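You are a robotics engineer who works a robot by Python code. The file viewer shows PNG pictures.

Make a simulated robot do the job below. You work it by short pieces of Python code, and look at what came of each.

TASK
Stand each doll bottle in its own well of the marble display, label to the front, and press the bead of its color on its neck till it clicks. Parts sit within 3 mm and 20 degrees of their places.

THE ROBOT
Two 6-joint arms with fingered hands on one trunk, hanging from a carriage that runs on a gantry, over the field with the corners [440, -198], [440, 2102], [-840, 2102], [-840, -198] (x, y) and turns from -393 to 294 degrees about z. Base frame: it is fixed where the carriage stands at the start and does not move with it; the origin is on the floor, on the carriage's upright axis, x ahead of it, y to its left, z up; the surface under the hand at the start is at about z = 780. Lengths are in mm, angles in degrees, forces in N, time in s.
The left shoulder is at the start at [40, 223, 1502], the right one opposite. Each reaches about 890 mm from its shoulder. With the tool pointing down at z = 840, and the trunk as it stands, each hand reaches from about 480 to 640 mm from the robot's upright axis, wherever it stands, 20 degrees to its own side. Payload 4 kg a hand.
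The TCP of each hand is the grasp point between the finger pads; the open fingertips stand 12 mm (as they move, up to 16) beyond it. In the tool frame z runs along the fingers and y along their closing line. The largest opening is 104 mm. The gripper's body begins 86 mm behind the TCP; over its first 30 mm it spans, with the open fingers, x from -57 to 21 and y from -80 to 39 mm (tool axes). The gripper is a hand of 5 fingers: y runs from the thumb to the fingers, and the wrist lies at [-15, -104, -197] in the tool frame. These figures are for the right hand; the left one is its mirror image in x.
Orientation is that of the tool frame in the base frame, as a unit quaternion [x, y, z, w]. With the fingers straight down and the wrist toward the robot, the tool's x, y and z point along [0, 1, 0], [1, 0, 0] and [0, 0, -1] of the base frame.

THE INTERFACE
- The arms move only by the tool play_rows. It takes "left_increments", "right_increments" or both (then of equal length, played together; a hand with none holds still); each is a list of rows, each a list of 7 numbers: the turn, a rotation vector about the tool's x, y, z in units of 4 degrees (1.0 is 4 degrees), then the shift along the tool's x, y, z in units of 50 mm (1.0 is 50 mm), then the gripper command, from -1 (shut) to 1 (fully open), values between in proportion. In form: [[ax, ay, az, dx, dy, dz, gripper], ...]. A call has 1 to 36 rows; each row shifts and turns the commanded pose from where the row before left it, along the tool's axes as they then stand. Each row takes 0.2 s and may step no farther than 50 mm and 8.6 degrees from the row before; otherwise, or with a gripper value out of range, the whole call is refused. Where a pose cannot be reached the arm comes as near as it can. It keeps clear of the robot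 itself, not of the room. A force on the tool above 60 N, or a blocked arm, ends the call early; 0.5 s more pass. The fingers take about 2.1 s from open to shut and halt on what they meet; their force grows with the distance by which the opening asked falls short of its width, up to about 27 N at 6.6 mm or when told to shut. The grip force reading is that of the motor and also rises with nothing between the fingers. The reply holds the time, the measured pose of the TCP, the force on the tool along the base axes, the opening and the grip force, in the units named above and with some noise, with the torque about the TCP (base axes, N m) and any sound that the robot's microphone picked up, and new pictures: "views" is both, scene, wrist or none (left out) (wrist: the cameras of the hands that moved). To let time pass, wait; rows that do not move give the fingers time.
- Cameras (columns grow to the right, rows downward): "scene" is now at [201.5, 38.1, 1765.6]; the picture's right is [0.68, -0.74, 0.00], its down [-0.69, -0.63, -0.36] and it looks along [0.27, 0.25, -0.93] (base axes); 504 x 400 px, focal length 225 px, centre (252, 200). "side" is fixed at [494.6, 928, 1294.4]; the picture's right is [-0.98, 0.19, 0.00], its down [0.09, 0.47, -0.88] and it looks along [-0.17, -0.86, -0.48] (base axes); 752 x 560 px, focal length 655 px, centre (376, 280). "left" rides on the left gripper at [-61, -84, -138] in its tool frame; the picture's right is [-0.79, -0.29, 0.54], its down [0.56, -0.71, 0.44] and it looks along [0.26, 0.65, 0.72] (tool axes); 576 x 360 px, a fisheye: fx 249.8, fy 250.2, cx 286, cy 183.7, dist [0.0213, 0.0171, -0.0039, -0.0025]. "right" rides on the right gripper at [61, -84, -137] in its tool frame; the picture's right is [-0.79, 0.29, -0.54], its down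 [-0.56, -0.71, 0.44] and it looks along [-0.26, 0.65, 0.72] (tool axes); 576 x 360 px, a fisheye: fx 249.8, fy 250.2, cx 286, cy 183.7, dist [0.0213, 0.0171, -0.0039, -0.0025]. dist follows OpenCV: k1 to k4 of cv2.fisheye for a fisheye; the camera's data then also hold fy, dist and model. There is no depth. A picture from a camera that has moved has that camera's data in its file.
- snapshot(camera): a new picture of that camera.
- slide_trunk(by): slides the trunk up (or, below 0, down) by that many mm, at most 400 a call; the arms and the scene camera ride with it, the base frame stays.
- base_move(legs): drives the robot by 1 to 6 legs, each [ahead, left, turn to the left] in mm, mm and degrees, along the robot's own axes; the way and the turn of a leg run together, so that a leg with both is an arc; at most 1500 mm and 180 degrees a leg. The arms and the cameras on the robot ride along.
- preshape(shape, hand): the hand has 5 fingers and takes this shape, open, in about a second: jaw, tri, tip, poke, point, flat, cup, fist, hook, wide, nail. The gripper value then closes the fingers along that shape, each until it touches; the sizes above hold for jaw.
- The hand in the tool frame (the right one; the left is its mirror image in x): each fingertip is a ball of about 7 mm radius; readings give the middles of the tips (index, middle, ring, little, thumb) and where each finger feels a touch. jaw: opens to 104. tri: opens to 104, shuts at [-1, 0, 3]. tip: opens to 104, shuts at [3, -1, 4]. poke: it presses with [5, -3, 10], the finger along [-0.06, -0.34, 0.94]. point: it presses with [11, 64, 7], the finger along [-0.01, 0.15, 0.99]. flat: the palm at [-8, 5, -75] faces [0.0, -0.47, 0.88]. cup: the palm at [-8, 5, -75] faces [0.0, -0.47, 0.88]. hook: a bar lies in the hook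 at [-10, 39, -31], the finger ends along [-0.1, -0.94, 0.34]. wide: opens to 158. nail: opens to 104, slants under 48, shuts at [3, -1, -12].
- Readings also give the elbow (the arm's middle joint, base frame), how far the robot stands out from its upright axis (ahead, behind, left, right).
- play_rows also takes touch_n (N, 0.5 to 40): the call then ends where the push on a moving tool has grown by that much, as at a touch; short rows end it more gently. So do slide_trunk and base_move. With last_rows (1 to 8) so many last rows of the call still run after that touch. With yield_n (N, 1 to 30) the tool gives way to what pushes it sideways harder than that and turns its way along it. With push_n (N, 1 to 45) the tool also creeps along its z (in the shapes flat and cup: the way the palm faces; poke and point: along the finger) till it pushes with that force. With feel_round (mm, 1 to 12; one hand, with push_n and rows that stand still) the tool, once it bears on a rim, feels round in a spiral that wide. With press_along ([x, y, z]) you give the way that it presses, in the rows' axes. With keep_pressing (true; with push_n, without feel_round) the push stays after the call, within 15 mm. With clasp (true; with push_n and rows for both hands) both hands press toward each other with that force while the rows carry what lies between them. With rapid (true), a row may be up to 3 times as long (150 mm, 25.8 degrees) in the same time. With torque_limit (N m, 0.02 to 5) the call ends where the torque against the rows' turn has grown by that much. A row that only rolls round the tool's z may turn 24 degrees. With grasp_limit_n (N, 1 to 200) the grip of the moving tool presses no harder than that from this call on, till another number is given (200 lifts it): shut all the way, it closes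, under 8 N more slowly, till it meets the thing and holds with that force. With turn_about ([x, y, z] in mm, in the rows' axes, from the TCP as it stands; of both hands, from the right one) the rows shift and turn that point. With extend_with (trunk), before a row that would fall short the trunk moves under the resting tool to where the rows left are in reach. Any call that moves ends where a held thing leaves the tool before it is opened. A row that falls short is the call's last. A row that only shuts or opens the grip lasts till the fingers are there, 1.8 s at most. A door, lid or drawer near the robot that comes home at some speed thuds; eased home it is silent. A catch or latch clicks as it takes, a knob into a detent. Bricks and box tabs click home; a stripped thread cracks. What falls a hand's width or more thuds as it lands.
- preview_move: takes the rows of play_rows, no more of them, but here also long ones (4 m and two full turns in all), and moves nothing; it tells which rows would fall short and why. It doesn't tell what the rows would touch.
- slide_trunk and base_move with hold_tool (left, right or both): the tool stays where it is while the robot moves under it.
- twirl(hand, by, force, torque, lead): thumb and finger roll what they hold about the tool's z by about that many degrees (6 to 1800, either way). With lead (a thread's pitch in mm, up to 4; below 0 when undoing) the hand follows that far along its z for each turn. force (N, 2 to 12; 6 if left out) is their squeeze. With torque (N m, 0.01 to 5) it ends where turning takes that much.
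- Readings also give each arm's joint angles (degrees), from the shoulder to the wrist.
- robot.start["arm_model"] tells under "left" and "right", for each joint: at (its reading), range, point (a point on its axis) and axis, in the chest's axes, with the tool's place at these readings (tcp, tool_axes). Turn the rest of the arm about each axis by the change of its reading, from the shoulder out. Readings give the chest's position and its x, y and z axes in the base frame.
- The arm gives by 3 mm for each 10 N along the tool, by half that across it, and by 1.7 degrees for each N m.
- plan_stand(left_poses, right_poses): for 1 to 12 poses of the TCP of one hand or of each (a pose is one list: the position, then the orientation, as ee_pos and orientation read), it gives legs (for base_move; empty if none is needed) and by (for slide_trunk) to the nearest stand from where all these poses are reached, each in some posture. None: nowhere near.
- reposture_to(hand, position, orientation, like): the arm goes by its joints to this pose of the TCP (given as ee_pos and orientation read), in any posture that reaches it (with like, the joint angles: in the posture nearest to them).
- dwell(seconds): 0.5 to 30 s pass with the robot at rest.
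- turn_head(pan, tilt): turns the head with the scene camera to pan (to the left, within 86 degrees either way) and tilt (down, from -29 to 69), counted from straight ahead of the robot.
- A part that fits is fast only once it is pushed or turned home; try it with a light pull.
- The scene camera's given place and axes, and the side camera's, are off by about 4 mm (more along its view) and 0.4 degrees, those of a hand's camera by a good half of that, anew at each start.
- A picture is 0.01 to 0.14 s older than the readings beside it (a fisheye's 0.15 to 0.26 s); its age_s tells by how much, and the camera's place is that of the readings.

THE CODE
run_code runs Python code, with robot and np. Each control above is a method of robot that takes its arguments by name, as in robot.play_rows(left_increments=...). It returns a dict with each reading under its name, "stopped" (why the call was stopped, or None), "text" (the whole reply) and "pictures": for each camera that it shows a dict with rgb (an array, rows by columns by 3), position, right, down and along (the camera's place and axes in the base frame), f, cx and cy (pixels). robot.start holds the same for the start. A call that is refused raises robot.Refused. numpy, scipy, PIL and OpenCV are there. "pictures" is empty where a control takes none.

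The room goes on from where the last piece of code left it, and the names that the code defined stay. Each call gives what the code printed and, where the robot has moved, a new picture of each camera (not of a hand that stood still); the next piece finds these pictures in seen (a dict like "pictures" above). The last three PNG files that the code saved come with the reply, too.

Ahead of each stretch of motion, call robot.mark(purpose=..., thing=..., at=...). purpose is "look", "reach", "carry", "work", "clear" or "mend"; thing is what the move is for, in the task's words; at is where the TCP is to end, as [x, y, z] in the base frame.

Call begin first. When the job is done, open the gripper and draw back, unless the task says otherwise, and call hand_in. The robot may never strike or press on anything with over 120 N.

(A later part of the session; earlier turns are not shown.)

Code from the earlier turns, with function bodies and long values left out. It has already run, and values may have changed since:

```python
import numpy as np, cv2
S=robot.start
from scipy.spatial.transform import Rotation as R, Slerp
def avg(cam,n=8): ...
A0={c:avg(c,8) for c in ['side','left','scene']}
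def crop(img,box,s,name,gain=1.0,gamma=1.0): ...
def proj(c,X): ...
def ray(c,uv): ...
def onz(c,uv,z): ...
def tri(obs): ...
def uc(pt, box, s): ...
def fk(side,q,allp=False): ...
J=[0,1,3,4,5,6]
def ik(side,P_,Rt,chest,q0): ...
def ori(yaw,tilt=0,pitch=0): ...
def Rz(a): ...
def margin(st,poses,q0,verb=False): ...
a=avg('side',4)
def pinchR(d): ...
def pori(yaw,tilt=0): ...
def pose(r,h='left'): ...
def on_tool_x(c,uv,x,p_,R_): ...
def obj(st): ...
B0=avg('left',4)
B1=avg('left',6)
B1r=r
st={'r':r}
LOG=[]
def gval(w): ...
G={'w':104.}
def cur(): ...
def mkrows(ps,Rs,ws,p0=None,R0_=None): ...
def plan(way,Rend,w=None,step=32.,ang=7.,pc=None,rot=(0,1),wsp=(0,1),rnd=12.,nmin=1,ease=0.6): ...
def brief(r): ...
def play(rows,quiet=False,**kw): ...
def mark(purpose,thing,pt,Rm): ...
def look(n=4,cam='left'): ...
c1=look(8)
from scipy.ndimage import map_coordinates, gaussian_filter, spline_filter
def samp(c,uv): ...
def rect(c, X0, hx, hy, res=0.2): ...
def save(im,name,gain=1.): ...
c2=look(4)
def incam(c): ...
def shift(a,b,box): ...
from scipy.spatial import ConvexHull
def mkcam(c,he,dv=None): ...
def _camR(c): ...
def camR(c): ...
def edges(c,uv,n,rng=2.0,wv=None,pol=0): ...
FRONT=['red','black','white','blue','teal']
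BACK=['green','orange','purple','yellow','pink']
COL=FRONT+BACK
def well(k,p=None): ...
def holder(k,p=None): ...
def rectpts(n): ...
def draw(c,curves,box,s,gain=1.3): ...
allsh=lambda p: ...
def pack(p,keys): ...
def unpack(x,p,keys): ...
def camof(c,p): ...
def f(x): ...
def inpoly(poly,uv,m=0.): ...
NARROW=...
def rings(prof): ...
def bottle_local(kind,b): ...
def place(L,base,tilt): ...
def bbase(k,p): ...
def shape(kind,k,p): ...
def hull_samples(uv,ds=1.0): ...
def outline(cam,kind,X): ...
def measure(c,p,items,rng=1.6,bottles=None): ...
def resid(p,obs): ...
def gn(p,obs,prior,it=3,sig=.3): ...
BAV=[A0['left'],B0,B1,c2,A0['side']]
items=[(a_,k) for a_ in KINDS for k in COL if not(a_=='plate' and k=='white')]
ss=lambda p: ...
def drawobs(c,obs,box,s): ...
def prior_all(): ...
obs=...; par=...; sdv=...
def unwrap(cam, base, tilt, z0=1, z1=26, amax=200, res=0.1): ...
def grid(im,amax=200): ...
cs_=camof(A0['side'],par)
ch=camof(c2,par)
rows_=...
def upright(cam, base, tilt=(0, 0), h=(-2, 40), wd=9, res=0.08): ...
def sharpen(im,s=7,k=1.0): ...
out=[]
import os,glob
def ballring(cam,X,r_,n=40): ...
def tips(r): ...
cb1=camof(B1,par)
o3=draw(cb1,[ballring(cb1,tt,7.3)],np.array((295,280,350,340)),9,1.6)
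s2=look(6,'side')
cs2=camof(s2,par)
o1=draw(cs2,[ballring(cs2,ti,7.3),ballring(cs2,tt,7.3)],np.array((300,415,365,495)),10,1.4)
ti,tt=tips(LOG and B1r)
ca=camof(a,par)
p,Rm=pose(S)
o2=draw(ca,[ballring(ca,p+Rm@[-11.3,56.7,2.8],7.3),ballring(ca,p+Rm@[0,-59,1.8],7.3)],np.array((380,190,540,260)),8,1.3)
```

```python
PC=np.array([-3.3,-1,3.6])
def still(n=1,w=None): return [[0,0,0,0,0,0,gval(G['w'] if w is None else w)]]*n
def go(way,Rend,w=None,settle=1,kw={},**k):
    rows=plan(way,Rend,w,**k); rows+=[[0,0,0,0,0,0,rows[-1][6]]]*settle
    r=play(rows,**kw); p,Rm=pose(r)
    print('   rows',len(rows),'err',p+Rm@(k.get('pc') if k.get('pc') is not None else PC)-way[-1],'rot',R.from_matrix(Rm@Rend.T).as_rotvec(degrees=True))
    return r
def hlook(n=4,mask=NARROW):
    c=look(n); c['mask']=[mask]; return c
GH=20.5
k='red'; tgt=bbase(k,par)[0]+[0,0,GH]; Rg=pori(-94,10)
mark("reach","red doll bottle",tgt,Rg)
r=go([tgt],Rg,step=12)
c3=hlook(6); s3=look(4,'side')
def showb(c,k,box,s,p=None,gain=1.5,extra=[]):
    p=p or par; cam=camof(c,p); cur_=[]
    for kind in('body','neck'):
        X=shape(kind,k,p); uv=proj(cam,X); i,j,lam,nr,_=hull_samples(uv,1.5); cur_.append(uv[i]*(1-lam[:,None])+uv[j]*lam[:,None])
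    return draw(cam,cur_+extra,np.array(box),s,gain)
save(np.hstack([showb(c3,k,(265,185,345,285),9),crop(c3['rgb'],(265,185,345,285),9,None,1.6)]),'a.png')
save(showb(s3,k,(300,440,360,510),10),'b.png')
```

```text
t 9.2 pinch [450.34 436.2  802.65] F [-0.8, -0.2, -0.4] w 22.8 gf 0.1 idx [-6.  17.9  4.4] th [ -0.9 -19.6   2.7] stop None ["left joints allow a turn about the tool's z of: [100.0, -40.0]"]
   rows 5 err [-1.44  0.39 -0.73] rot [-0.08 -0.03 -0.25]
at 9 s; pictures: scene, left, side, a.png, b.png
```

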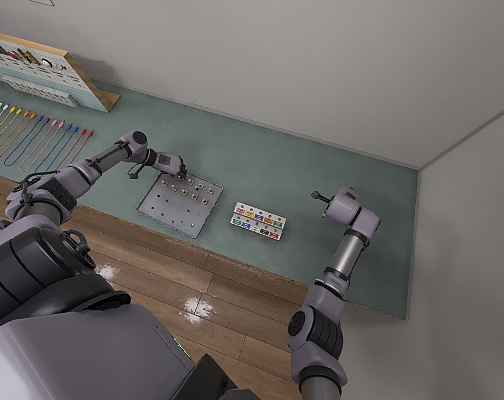

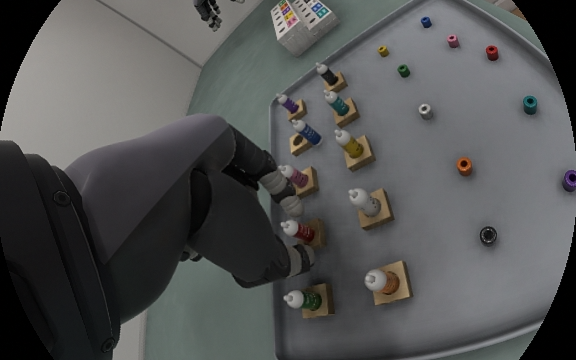

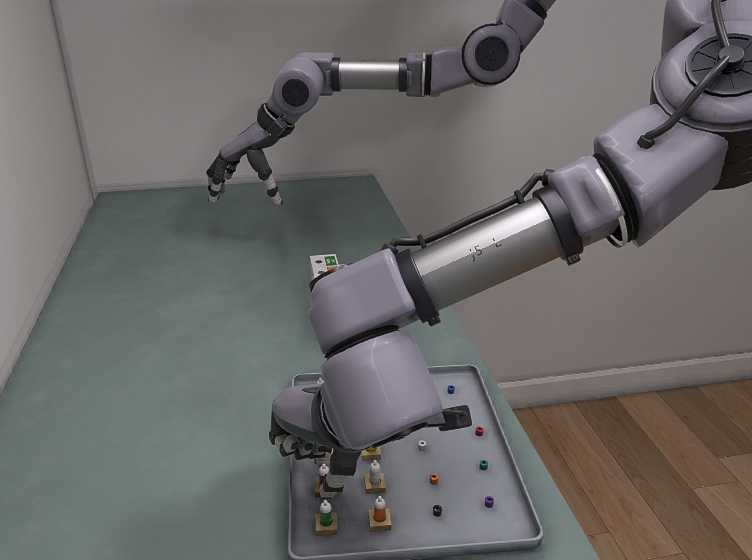

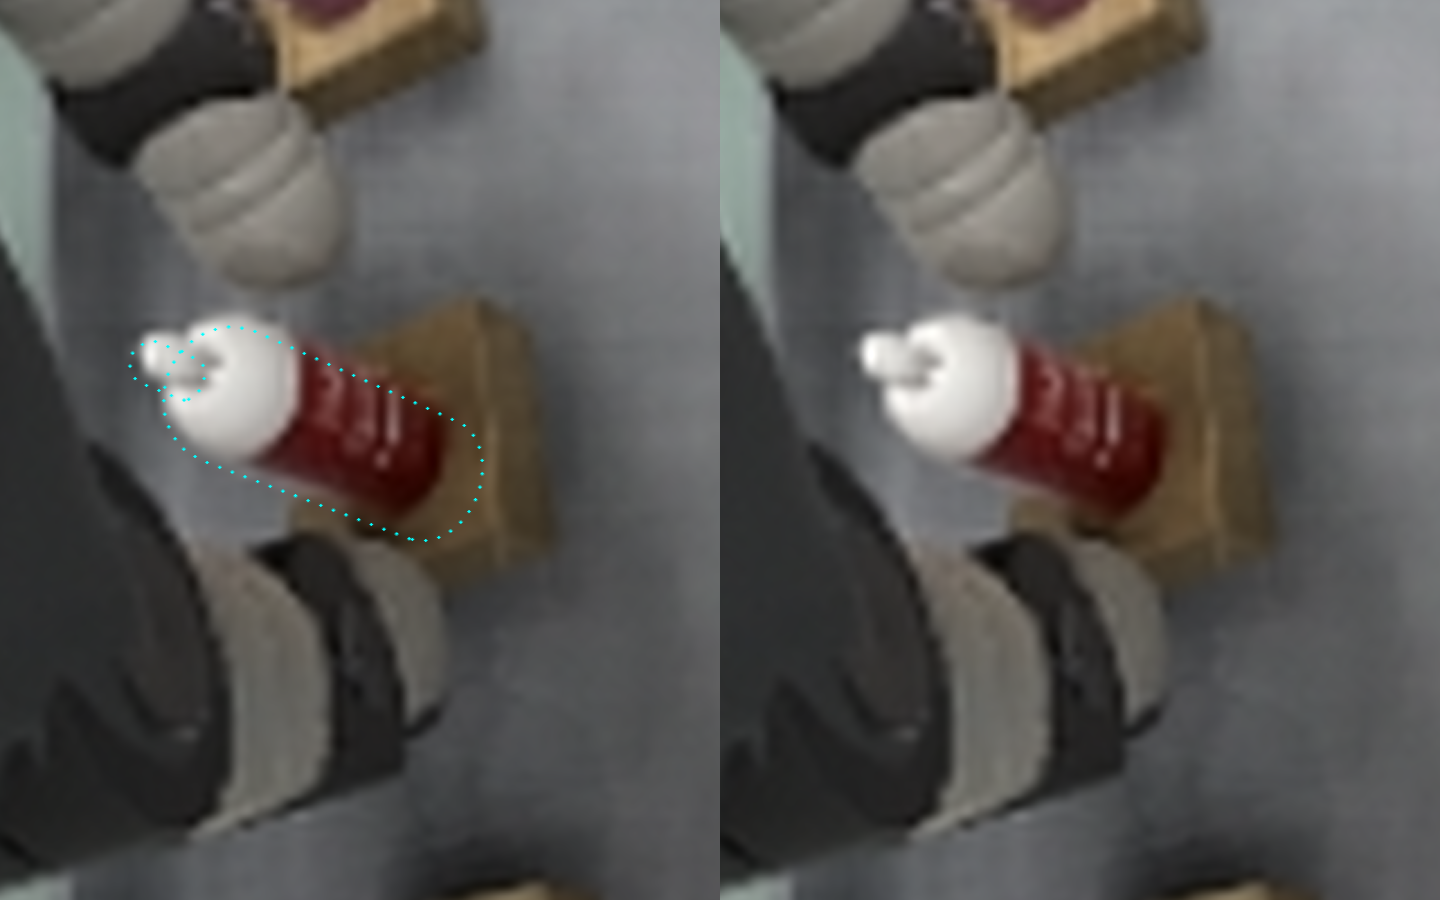

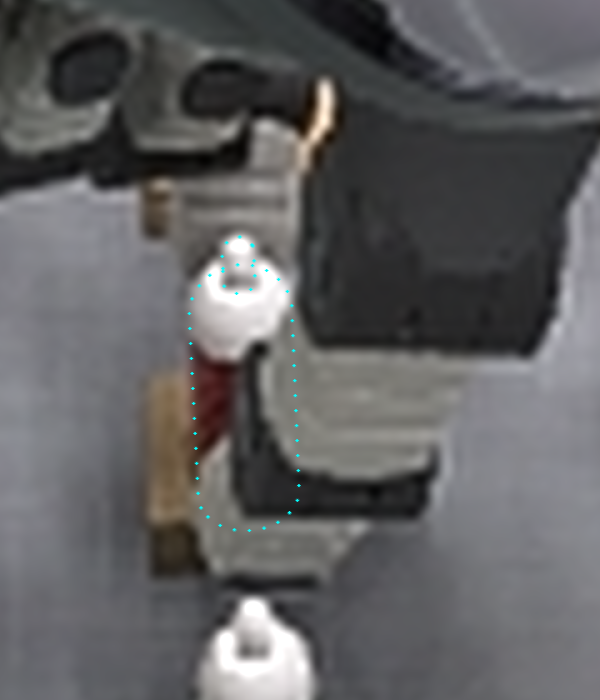

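```python
def vkey(c): return 'v%d'%id(c)
def locate(c,its=None,rng=(3.,1.8,1.2,1.2),sig=(1.5,1.5,1.5,.3,.3,.3),verb=True):
    global par
    its=items if its is None else its
    par.setdefault(vkey(c),np.zeros(6))
    for g_ in rng:
        ob=measure(c,par,its,g_)
        par,sv,e=gn(par,ob,{vkey(c):(0,sig)},sig=.6 if g_>2 else .3)
    if verb: print('view offset',par[vkey(c)],'sd',sv[vkey(c)],'res',round(e,2),'n',len(ob))
    return ob
ob=locate(c3)
cam=camof(c3,par)
print('fit cam',cam['position'],'from ee',mkcam(c3,par['he'])['position'],'reported+he',c3['position']+c3['pose'][1]@par['he'][:3])
for c in BAV[:-1]+[c1]:
    print(camof(c,par)['position']-(c['position']+c['pose'][1]@par['he'][:3]))
c1['mask']=[NARROW]; locate(c1)
save(drawobs(c3,ob,(260,0,576,330),4),'a.png')
print(c3['age_s'],LOG[-1][2]['text'])
```

```text
view offset [ 0.29  0.8   0.71 -0.03  0.07 -0.09] sd [0.04 0.05 0.1  0.02 0.05 0.02] res 0.22 n 70
fit cam [359.62 517.34 924.83] from ee [359.07 516.33 924.06] reported+he [359.42 515.86 923.68]
[-1.12 -0.46 -0.65]
[ 0.27 -0.29  0.75]
[0.76 0.43 0.73]
[0.57 0.25 0.5 ]
[-0.44 -0.52 -1.31]
view offset [-0.11 -0.15  0.14 -0.08 -0.01  0.04] sd [0.07 0.05 0.12 0.02 0.06 0.02] res 0.19 n 73
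0.163 clock: 9.2
left_ee_pos: [453.1, 436.0, 806.8]
left_orientation: [0.992, 0.088, 0.083, 0.034]
left_contact_force: [-0.8, -0.2, -0.4]
left_torque: [-0.02, -0.03, -0.03]
left_grip_width: 22.8
left_grasp_force: 0.1
left_shape: tip
left_fingertips: [[-6.0, 17.9, 4.4], [10.9, -4.1, -47.6], [25.3, -6.9, -55.2], [42.6, -10.7, -63.0], [-0.9, -19.6, 2.7]]
left_joint angles: [-13.2, 54.0, 0.0, 69.2, 108.1, -55.1, -103.1]
left_elbow: [155.4, 507.3, 1180.6]
right_ee_pos: [508.6, -187.4, 872.7]
right_orientation: [0.836, 0.549, 0.0, 0.0]
right_contact_force: [0.7, 0.5, -0.2]
right_torque: [0.02, 0.01, -0.01]
right_grip_width: 103.6
right_grasp_force: 0.0
right_shape: jaw
right_fingertips: [[10.2, 57.9, 2.8], [-10.6, 58.0, 4.4], [-31.0, 58.7, 0.4], [-55.6, 55.8, -17.5], [-0.1, -58.5, 2.0]]
right_joint angles: [28.4, -16.9, 0.0, 60.0, 158.9, 53.0, -169.5]
right_elbow: [94.6, -146.8, 1109.2]
left joints allow a turn about the tool's z of: [100.0, -40.0]
trunk travel left (down, up): [-637.0, 163.0]
robot x, y, heading: [-61.8, 52.6, -23.4]
stands out: [699.0, 94.0, 705.0, 292.0]
chest position: [-64.4, 57.3, 1383.6]
chest axes: [[0.9175, -0.3978, 0.0], [0.3978, 0.9175, 0.0], [0.0, 0.0, 1.0]]
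head pan, tilt: [42.6, 68.8]
at 9 s; pictures: a.png
```

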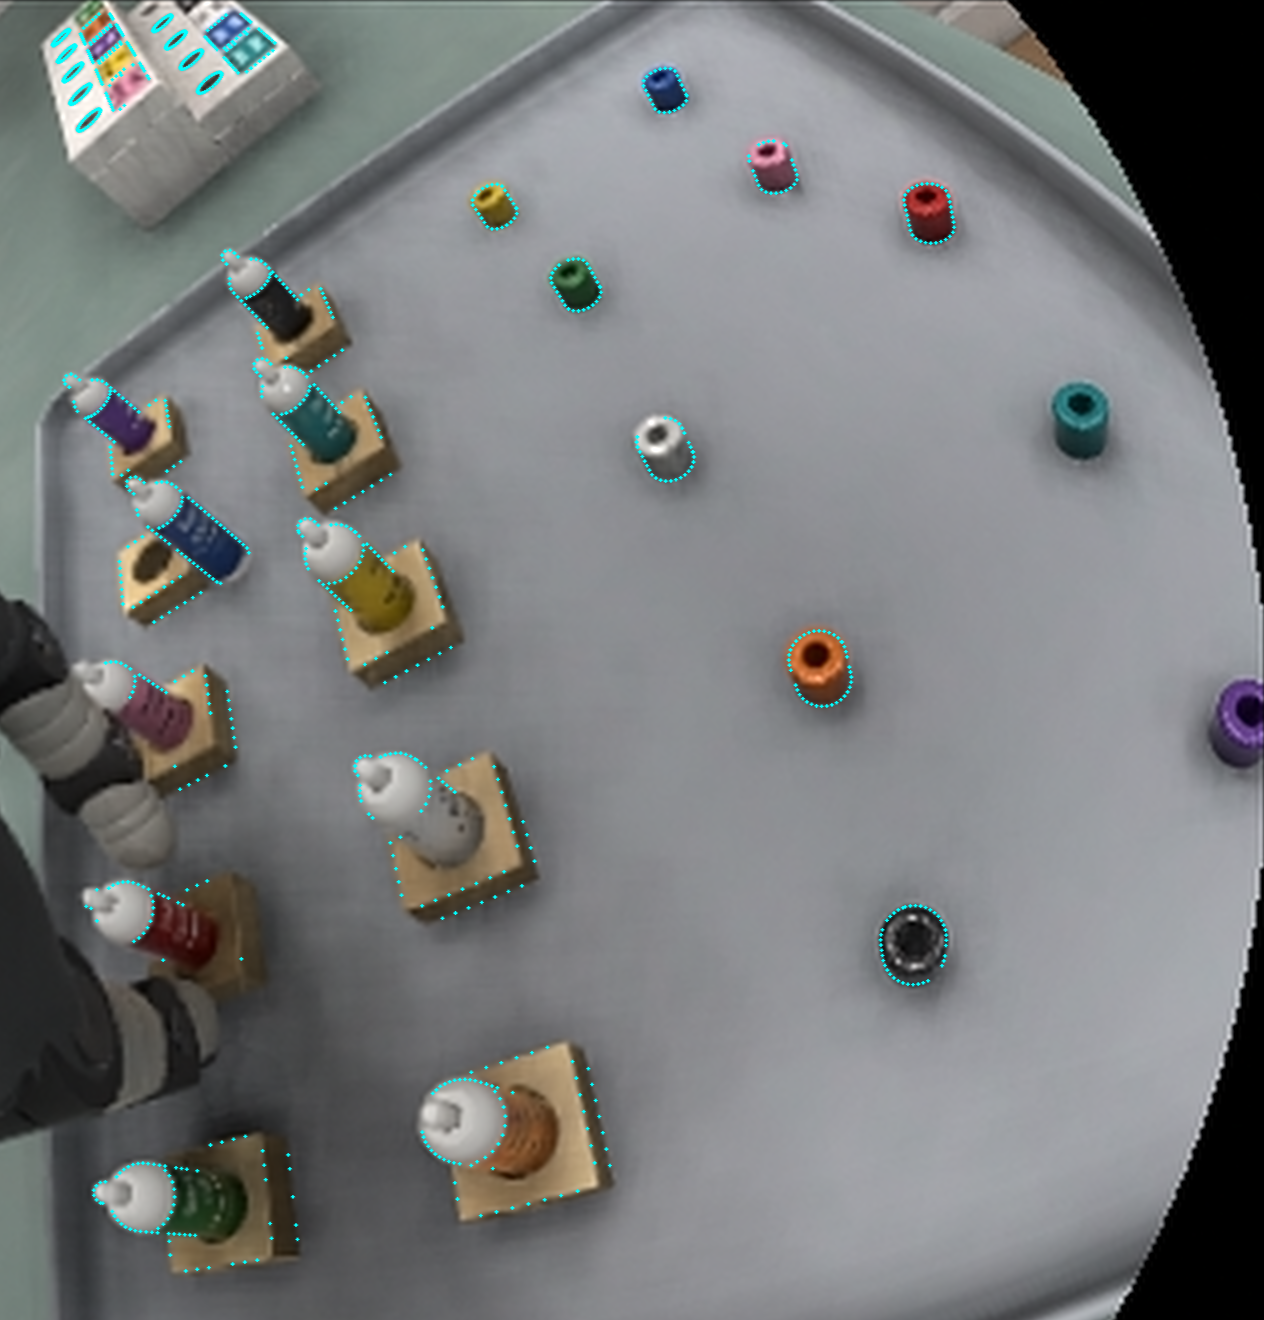

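```python
def truepose(c): return camof(c,par)['tool']
def nudge(d,Rd=None,w=None,n=1,settle=2,pc=None,**kw):
    p,Rm=cur(); pc=PC if pc is None else pc; Rd=np.zeros(3) if Rd is None else np.array(Rd,float)
    RR=[R.from_rotvec(Rd*(i+1)/n,degrees=True).as_matrix()@Rm for i in range(n)]
    ps=[p+Rm@pc+np.array(d,float)*(i+1)/n-RR[i]@pc for i in range(n)]
    w=G['w'] if w is None else w
    rows=mkrows(ps,RR,[w]*n)+still(settle,w); r=play(rows,**kw)
    p2,R2=pose(r); print('   asked',np.array(d,float),'got',p2+R2@pc-p-Rm@pc); return r
p,Rm=truepose(c3); d=tgt-(p+Rm@PC); print(d)
r=nudge(d)
c4=hlook(6); ob=locate(c4)
p,Rm=truepose(c4); print('left over',tgt-(p+Rm@PC))
s4=look(4,'side'); print(shift(s3,s4,(335,440,365,480)),shift(s3,s4,(270,410,320,460)))
save(np.hstack([showb(c4,k,(265,185,345,285),9),grid(cv2.resize(unwrap(camof(c4,par),*bbase(k,par),z0=5)*2,None,fx=1,fy=900/210))]),'a.png')
```

```text
[ 1.15 -1.2   0.02]
t 9.9 pinch [452.14 434.7  803.25] F [-0.1, 0.1, 0.4] w 22.8 gf 0.0 idx [-6.  17.9  4.4] th [ -0.9 -19.6   2.7] stop None ['left_mean force: [0.36, -0.1, 0.41]', "left joints allow a turn about the tool's z of: [90.0, -40.0]"]
   asked [ 1.15 -1.2   0.02] got [ 1.8 -1.5  0.6]
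view offset [ 0.37  0.04  0.29 -0.06  0.05 -0.04] sd [0.04 0.05 0.1  0.02 0.05 0.02] res 0.23 n 70
left over [-0.72  1.07 -0.17]
(array([-2.25, -1.43], dtype=float32), 0.9595207608761639) (array([-2.18, -1.36], dtype=float32), 0.9704714023777795)
at 10 s; pictures: scene, side, a.png
```

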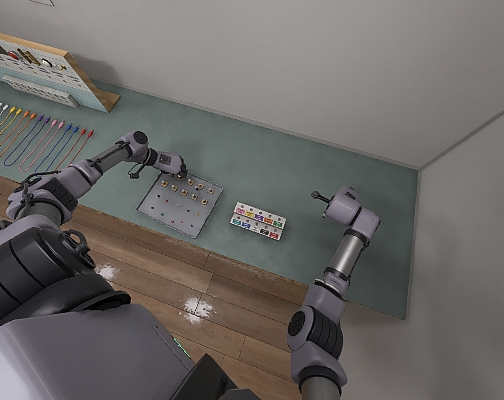

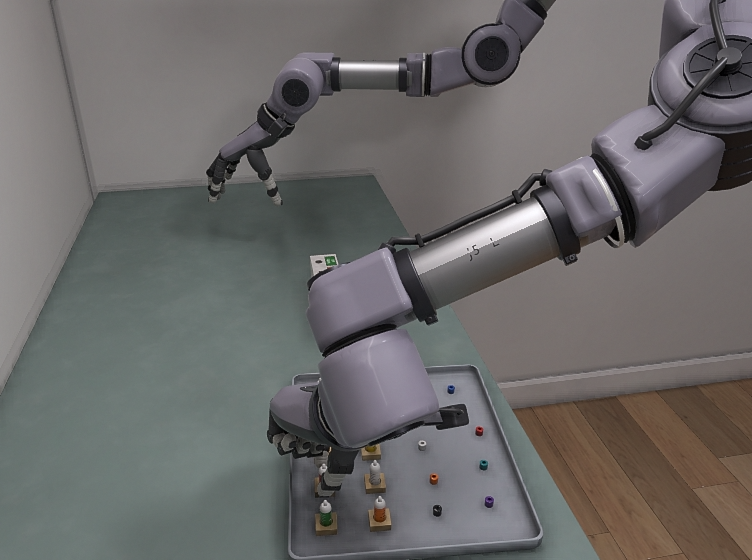

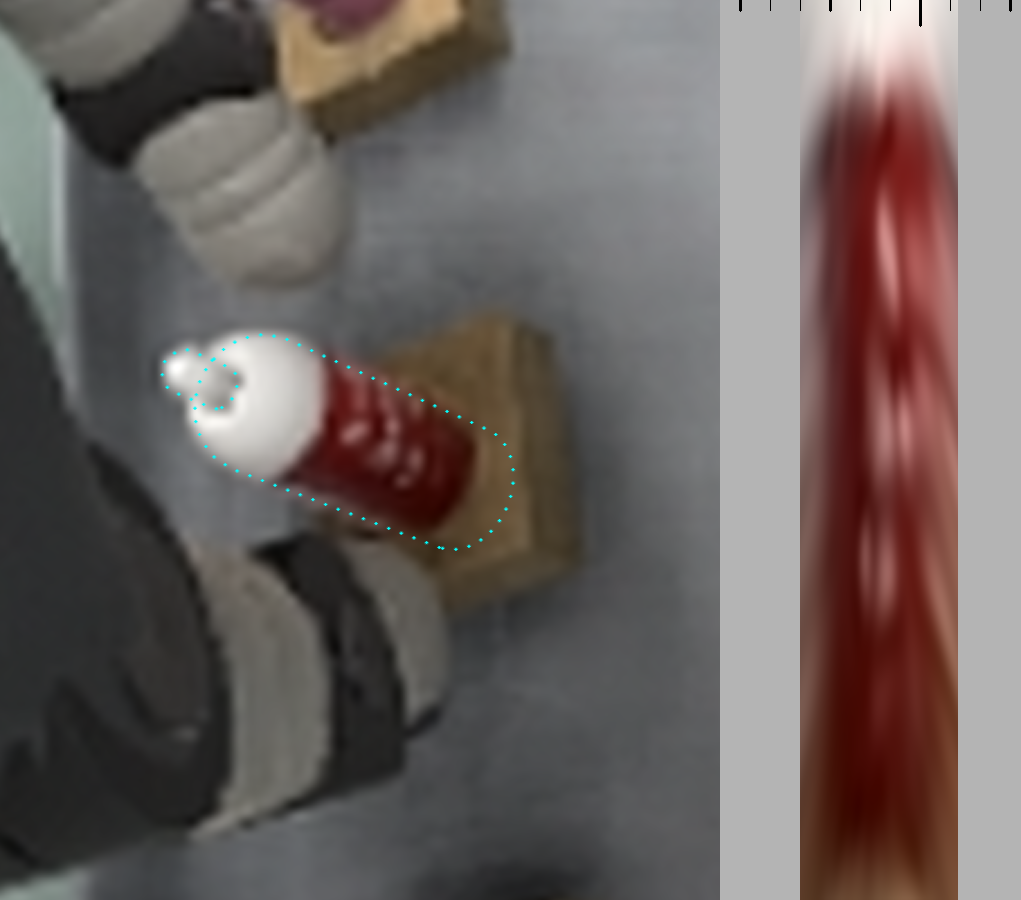

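```python
r=robot.dwell(seconds=0.5); st['r']=r; brief(r); print(r['left_joint angles'],r['left_orientation'])
c5=hlook(6); ob=locate(c5)
p,Rm=truepose(c5); print('left over',tgt-(p+Rm@PC))
print(shift(c4,c5,(340,170,410,240)))
for rows_,kw,r_ in LOG: print(r_['left_ee_pos'],r_['left_joint angles'],r_['chest position'])
```

```text
t 10.4 pinch [452.14 434.7  803.15] F [0.0, -0.2, -1.1] w 22.8 gf 0.0 idx [-6.  17.9  4.4] th [ -0.9 -19.6   2.7] stop None ['left_mean force: [-0.11, 0.17, 0.23]']
[-12.8, 53.8, 0.0, 69.2, 107.6, -55.2, -102.7] [0.992, 0.088, 0.083, 0.034]
view offset [ 0.2   0.37  0.37 -0.04  0.04 -0.03] sd [0.04 0.05 0.1  0.02 0.05 0.02] res 0.22 n 70
left over [-0.56  0.74 -0.14]
(array([-0.42, -0.25], dtype=float32), 0.9481363366891558)
[454.0, 434.1, 841.9] [-22.5, 62.0, 0.0, 79.8, 114.9, -45.0, -95.5] [-64.3, 57.3, 1383.6]
[453.1, 436.0, 806.8] [-13.2, 54.0, 0.0, 69.2, 108.1, -55.1, -103.1] [-64.4, 57.3, 1383.6]
[454.9, 434.5, 807.4] [-12.8, 53.8, 0.0, 69.2, 107.6, -55.2, -102.7] [-64.4, 57.3, 1383.6]
at 10 s; pictures: scene, side
```

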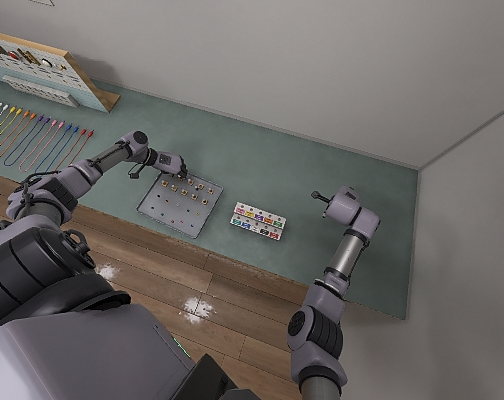

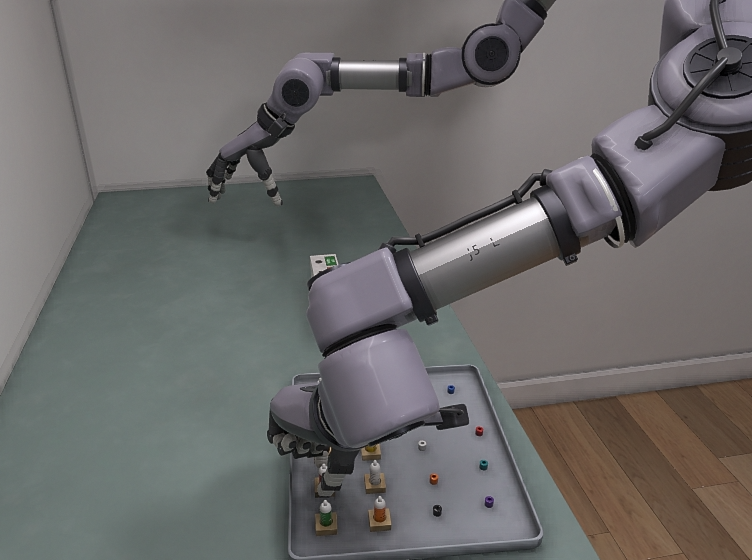

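```python
def shiftrow(d,w=None,Rm=None):
    Rm=cur()[1] if Rm is None else Rm
    return [0,0,0,*(Rm.T@np.array(d,float)/50).tolist(),gval(G['w'] if w is None else w)]
r=play([shiftrow((-.4,.5,0),16)]+still(2,0),grasp_limit_n=8)
print(r['text'][:700])
c6=hlook(6); ob=locate(c6,[i for i in items if i[1]!='red'])
p,Rm=truepose(c6); print('left over',tgt-(p+Rm@PC))
s6=look(4,'side')
save(np.hstack([showb(c6,k,(265,185,345,285),9),crop(c6['rgb'],(265,185,345,285),9,None,1.6)]),'a.png')
save(showb(s6,k,(300,440,360,510),10),'b.png')
```

```text
t 12.6 pinch [451.44 435.9  801.15] F [-0.5, 0.9, 0.5] w 6.0 gf 7.8 idx [-6.2  9.7  5. ] th [ 2.4 -8.4  2.4] stop None ['left_mean force: [0.1, 0.23, 0.54]', 'left_touch: [[-5.1, 6.6, 3.6], -, -, -, [-0.9, -3.4, 3.1]]', "left joints allow a turn about the tool's z of: [90.0, -40.0]"]
clock: 12.6
left_ee_pos: [454.2, 435.7, 805.3]
left_orientation: [0.992, 0.088, 0.083, 0.034]
left_contact_force: [-0.5, 0.9, 0.5]
left_mean force: [0.1, 0.23, 0.54]
left_torque: [-0.01, 0.01, 0.01]
left_grip_width: 6.0
left_grasp_force: 7.8
left_shape: tip
left_fingertips: [[-6.2, 9.7, 5.0], [10.5, -3.6, -53.9], [26.2, -7.4, -61.7], [42.1, -10.4, -66.7], [2.4, -8.4, 2.4]]
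left_touch: [[-5.1, 6.6, 3.6], -, -, -, [-0.9, -3.4, 3.1]]
left_joint angles: [-12.9, 53.8, 0.0, 69.1, 107.8, -55.3, -102.9]
left_elbow: [156.4, 505.1, 1179.5]
right_ee_pos: [508.5, -187.2, 872.7]
right_orientation: [0.836, 0.549, 0.0, 0.0]
right_contact_force: [-0.4, 0.5, 0.0]
right_mean force: [-0.09, -0.15, 0.12]
right_
view offset [ 0.52  0.14  2.24 -0.04  0.06 -0.04] sd [0.04 0.05 0.1  0.02 0.05 0.02] res 0.23 n 65
left over [-0.18 -0.23 -0.01]
at 13 s; pictures: scene, left, side, a.png, b.png
```

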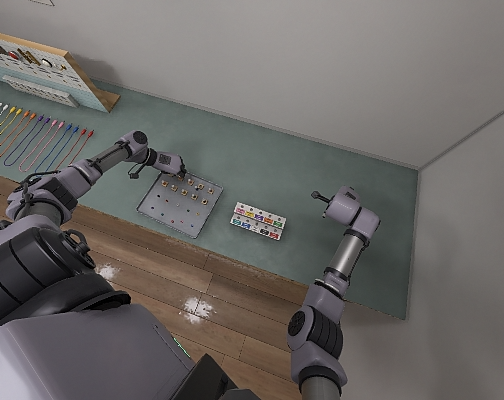

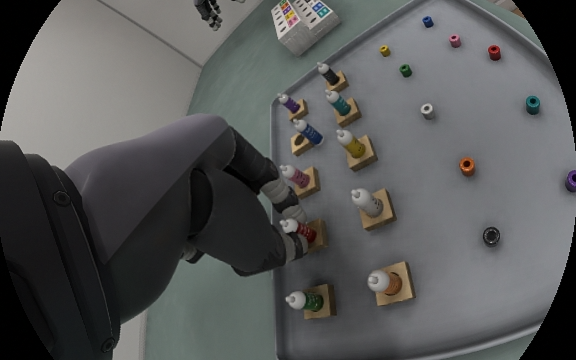

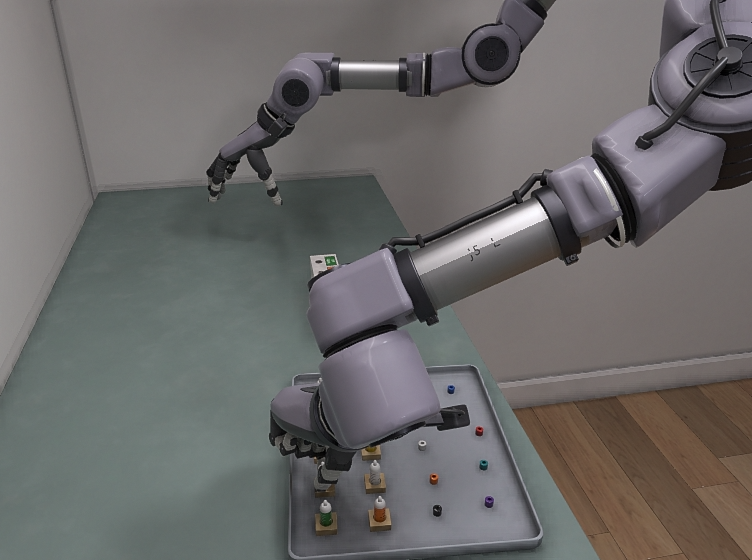

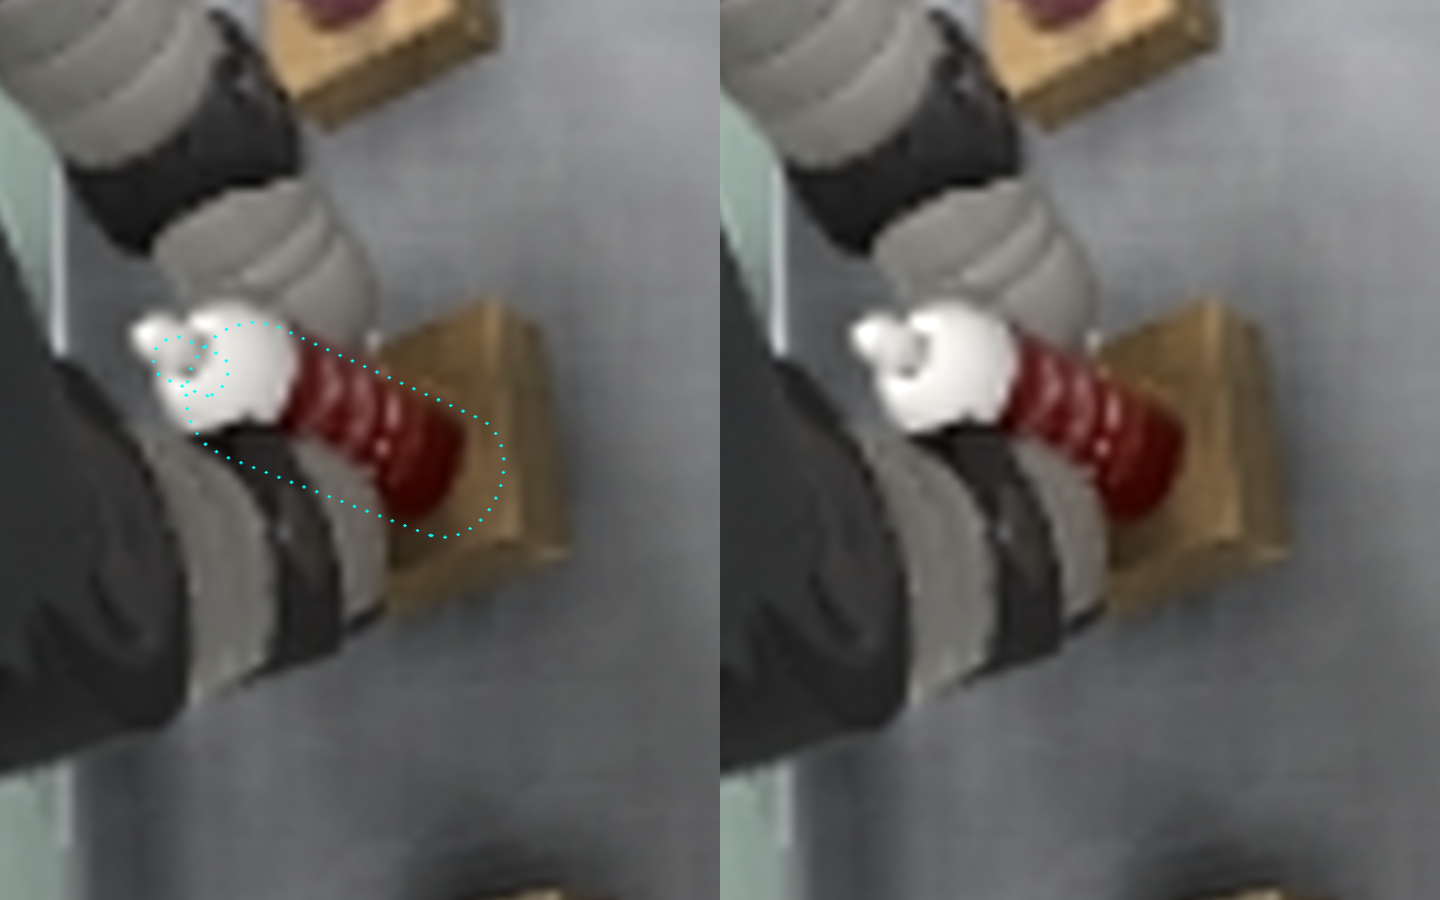

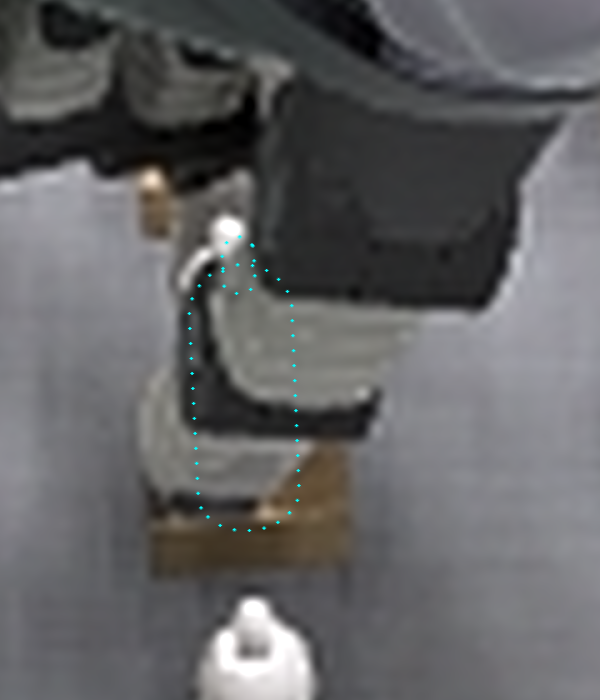

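```python
def fkpose(r):
    p,Rm=fk('left',r['left_joint angles']); Ca=np.array(r['chest axes']).T
    return np.array(r['chest position'])+Ca@p,Ca@Rm
for c in (A0['left'],B0,B1,c2,c3,c4,c5,c6):
    p,Rm=truepose(c); print('true',p,'ee-true',pose(c['state'])[0]-p,'fk-true',fkpose(c['state'])[0]-p,'w',c['state']['left_grip_width'],'cam',c['position']+Rm@par['he'][:3]-camof(c,par)['position'])
X,e=tri([(camof(c6,par),uc((153,333),(265,185),9)),(camof(s6,par),uc((228,229),(300,440),10))]); print(X,e)
X0,e=tri([(camof(c4,par),uc((182,369),(265,185),9)),(camof(s3,par),uc((237,246),(300,440),10))]); print(X0,e,X-X0)
```

```text
true [ 304.26  372.43 1031.29] ee-true [ 0.04 -0.03  0.01] fk-true [-0.41 -1.03 -1.28] w 103.3 cam [1.11 0.46 0.65]
true [ 363.55  277.07 1031.84] ee-true [0.05 0.13 0.16] fk-true [-0.33 -0.06 -1.9 ] w 103.8 cam [-0.27  0.28 -0.75]
true [363.69 276.68 914.56] ee-true [-0.09 -0.08 -0.16] fk-true [-0.85  0.47 -0.49] w 103.8 cam [-0.76 -0.43 -0.73]
true [453.9  434.12 842.01] ee-true [ 0.   -0.02 -0.01] fk-true [-0.3   0.78 -0.09] w 22.2 cam [-0.57 -0.25 -0.5 ]
true [453.39 436.8  807.51] ee-true [-0.29 -0.8  -0.71] fk-true [-0.34  1.11 -0.48] w 22.8 cam [-0.2  -1.48 -1.15]
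true [455.27 434.54 807.69] ee-true [-0.37 -0.04 -0.29] fk-true [-0.15  1.78 -0.33] w 22.8 cam [ 0.02  0.39 -0.86]
true [455.1  434.87 807.67] ee-true [-0.2  -0.37 -0.37] fk-true [ 0.02  1.45 -0.3 ] w 22.8 cam [ 0.23  0.12 -0.84]
true [454.72 435.84 807.54] ee-true [-0.52 -0.14 -2.24] fk-true [-0.94  0.79 -0.75] w 6.0 cam [ 0.33 -0.37  0.94]
[452.4  433.77 817.71] [array([-0.04, -0.04]), array([0.01, 0.04])]
[451.69 435.6  816.81] [array([-0.22, -0.22]), array([0.07, 0.19])] [ 0.71 -1.83  0.91]
at 13 s; pictures: none, as the robot has not moved
```

```python
def bbase(k,p):
    if k=='H': return p['H'][:3],p['H'][3:]
    if 'w_'+k in p: t=p['w_'+k]; return np.r_[t[:2],well(k,p)[2]-p['depth'][0]],t[2:]
    t=p['t_'+k]; return np.r_[t[:2],p['floor'][0 if k=='blue' else 1]],t[2:]
par['depth']=np.array([7.5])
HELD=[(215,112),(262,150),(262,215),(272,224),(278,231),(286,233),(293,231),(298,233.5),(306.5,238),(308,247),(308,253),(302,258),(286,263),(240,280),(190,264),(100,360),(0,360),(0,130)]
def obs_held(c,p,rng,zmin=-1,kinds=('body','neck','lab'),mm=1.2):
    cam=camof(c,p); out=[]
    for kind in kinds:
        X=shape(kind,'H',p); i,j,lam,nr=outline(cam,kind,X)
        Xs=X[i]*(1-lam[:,None])+X[j]*lam[:,None]; uv=proj(cam,Xs); ok=Xs[:,2]>zmin
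        for m in c.get('hmask',c.get('mask',[])): ok&=~inpoly(m,uv,mm)
        if kind=='body':
            un=proj(cam,shape('neck','H',p)); ok&=~inpoly(un[ConvexHull(un).vertices],uv,1.2)
        if kind=='neck':
            ub=proj(cam,shape('body','H',p)); ok&=~inpoly(ub[ConvexHull(ub).vertices],uv,1.0)
        if ok.sum()<2: continue
        i,j,lam,nr,uv=i[ok],j[ok],lam[ok],nr[ok],uv[ok]
        t,g=edges(cam,uv,nr,rng); ok=g>8
        if ok.sum()<2: continue
        out.append(dict(c=c,kind=kind,k='H',i=i[ok],j=j[ok],lam=lam[ok],n=nr[ok],tgt=(uv+t[:,None]*nr)[ok],w=np.minimum(g[ok]/30,1)))
    return out
c6['mask']=[HELD]
par['H']=np.r_[451.7,436.0,783.5,1.2,-3.6]; H0=par['H'].copy()
for g_ in (1.5,1.2,1.2):
    ob=obs_held(c6,par,g_,zmin=793)
    par,sv,e=gn(par,ob,{'H':(H0,[.4,.4,.6,3,3])})
print(par['H'],sv['H'],e)
def axis_of(t): return R.from_rotvec(np.radians([-t[1],t[0],0])).as_matrix()[:,2]
def tilt_of(ax): return np.degrees(np.arcsin(ax[:2]))
p,Rm=truepose(c6); ax=axis_of(par['H'][3:])
print('top',par['H'][:3]+34*ax,'axis at pinch in tool',Rm.T@(par['H'][:3]+20*ax-p))
save(np.hstack([drawobs(c6,ob,(265,200,335,265),11),showb(s6,'H',(305,445,350,510),11)]),'a.png')
```

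```text
[451.79 436.   783.68   1.66  -3.76] [0.36 0.36 0.54 1.11 1.07] 0.38330240645334696
top [452.77 433.77 817.59] axis at pinch in tool [-3.11  0.41  3.51]
at 13 s; pictures: a.png
```

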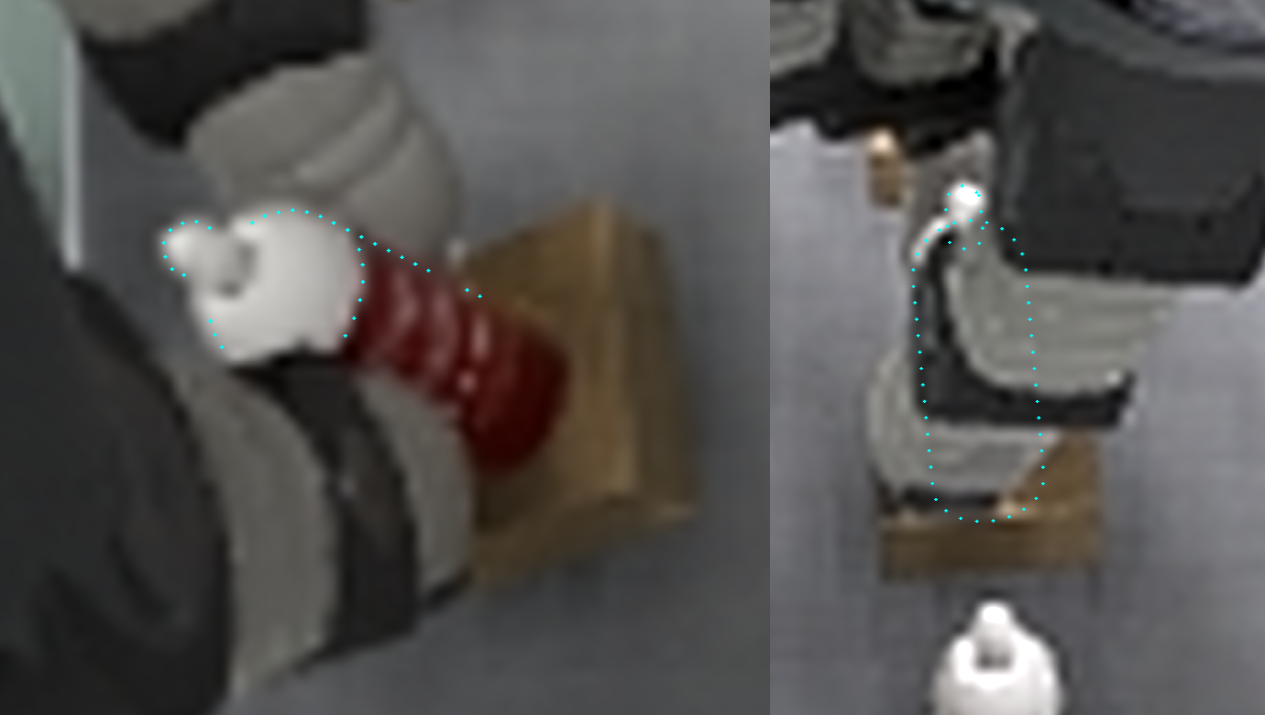

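```python
OFF={'p':np.zeros(3)}
def cur():
    p,Rm=pose(st['r']); return p+OFF['p'],Rm
def setoff(c): OFF['p']=par[vkey(c)][:3].copy()
def go(way,Rend,w=None,settle=2,kw={},**k):
    rows=plan(way,Rend,w,**k); rows+=[[0,0,0,0,0,0,rows[-1][6]]]*settle
    r=play(rows,**kw); p,Rm=cur()
    print('   rows',len(rows),'err',p+Rm@(k.get('pc') if k.get('pc') is not None else PC)-way[-1],'rot',R.from_matrix(Rm@Rend.T).as_rotvec(degrees=True))
    return r
def inhand(c):
    p,Rm=truepose(c); return Rm.T@(par['H'][:3]-p),Rm.T@axis_of(par['H'][3:])
def level(Rm,ax_tool):
    a_=Rm@ax_tool; v=np.cross(a_,[0,0,1.]); return R.from_rotvec(v/max(np.linalg.norm(v),1e-9)*np.arcsin(np.linalg.norm(v))).as_matrix()@Rm
setoff(c6); hb,ha=inhand(c6); p,Rm=cur()
Rp=Rz(9)@level(Rm,ha); w_=well('red'); b0=p+Rm@hb
way=[b0+[0,0,48],w_+[0,0,32],w_+[0,0,6]]
rows=plan(way,Rp,pc=hb,rot=(.12,.85),rnd=16,step=40)
print(len(rows),robot.preview_move(left_increments=rows)['text'])
```

```text
17 left hand would fall short: row 15, 16 (row 15: the arm would meet the robot's body; short by 16.0 mm and 0.0 degrees; another posture of the arm reaches the last pose; with extend_with the robot looks for a place from which the rows are in reach)
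left fingertips at the last pose, as now bent (base frame): [[363.0, -23.0, 825.0], [361.0, 1.0, 882.0], [373.0, 10.0, 892.0], [386.0, 18.0, 899.0], [364.0, -2.0, 824.0]]
at 13 s; pictures: scene, side
```

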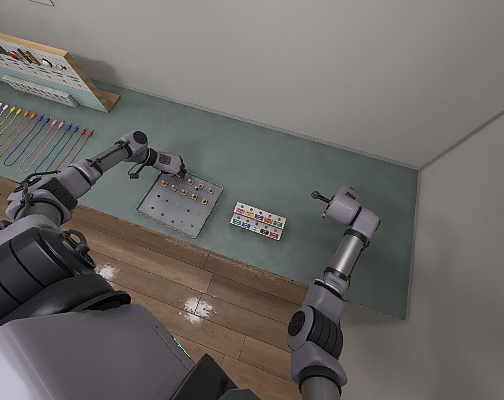

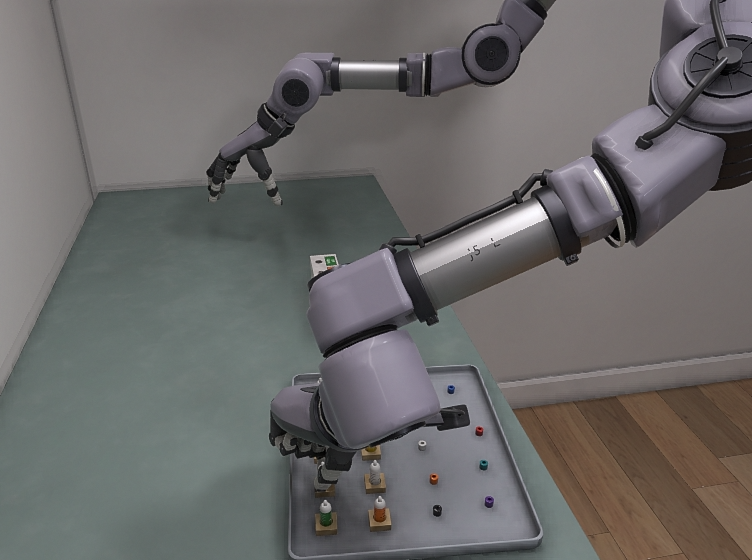

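```python
def pv(pt,Rm,pc=None,right=None):
    pc=PC if pc is None else pc
    p0,Rs=cur(); pe=np.array(pt,float)-Rm@pc
    rows=mkrows([pe+[0,0,30],pe],[Rm,Rm],[G['w']]*2)
    kw=dict(left_increments=rows)
    if right is not None:
        pr,Rr=pose(st['r'],'right'); kw['right_increments']=[[0,0,0,*(Rr.T@np.array(right,float)/50).tolist(),1],[0,0,0,0,0,0,1]]
    t=robot.preview_move(**kw)['text'].split('\n')[0]
    Ca=np.array(st['r']['chest axes']).T; ch_=np.array(st['r']['chest position'])
    q,e=ik('left',Ca.T@(pe-ch_),Ca.T@Rm,np.zeros(3),[-10,10,0,90,50,-60,-75])
    return np.round(q[J]),t[:170]
for yaw,tl in [(-85,10),(-85,0),(-95,10),(-95,0),(-75,10)]:
    print(yaw,tl,*pv(well('red')+[0,0,14],pori(yaw,tl)))
print('right away',*pv(well('red')+[0,0,14],pori(-85,10),right=(-30,-120,0)))
for k in ('black','white','green','orange'): print(k,*pv(well(k)+[0,0,14],pori(-85,10)))
```

```text
-85 10 [ -9. -17. 102.  13. -61. -61.] left hand would fall short: row 1, 2 (row 1: the arm would meet the robot's body; short by 40.0 mm and 1.0 degrees; another posture of the arm reaches the last pose; with
-85 0 [ -4. -13.  99.  17. -70. -53.] left hand would fall short: row 1, 2 (row 1: the arm would meet the robot's body; short by 19.0 mm and 1.0 degrees; another posture of the arm reaches the last pose; with
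-95 10 [ -7. -14. 101.  20. -67. -69.] left hand would fall short: row 1, 2 (row 1: the arm would meet the robot's body; short by 21.0 mm and 0.0 degrees; another posture of the arm reaches the last pose; with
-95 0 [ -1. -11.  97.  23. -76. -61.] left hand would fall short: row 1 (row 1: the arm would meet the robot's body; short by 4.0 mm and 0.0 degrees; another posture of the arm reaches the last pose; with ext
-75 10 [-11. -21. 101.   5. -54. -52.] left hand would fall short: row 1, 2 (row 1: the arm would meet the robot's body; short by 56.0 mm and 2.0 degrees; another posture of the arm reaches the last pose; with
right away [ -9. -17. 102.  13. -61. -61.] left hand would fall short: row 1, 2 (row 1: the arm would meet the robot's body; short by 40.0 mm and 1.0 degrees; another posture of the arm reaches the last pose; with
black [-11. -11. 105.  18. -62. -60.] left hand would fall short: row 1 (row 1: the arm would meet the robot's body; short by 6.0 mm and 0.0 degrees; another posture of the arm reaches the last pose; with ext
white [-14.  -5. 108.  24. -62. -58.] every row is in reach
green [ -3. -14. 100.  14. -64. -58.] left hand would fall short: row 1, 2 (row 1: the arm would meet the robot's body; short by 20.0 mm and 0.0 degrees; another posture of the arm reaches the last pose; with
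orange [ -5.  -8. 103.  20. -65. -56.] every row is in reach
at 13 s; pictures: scene, side
```

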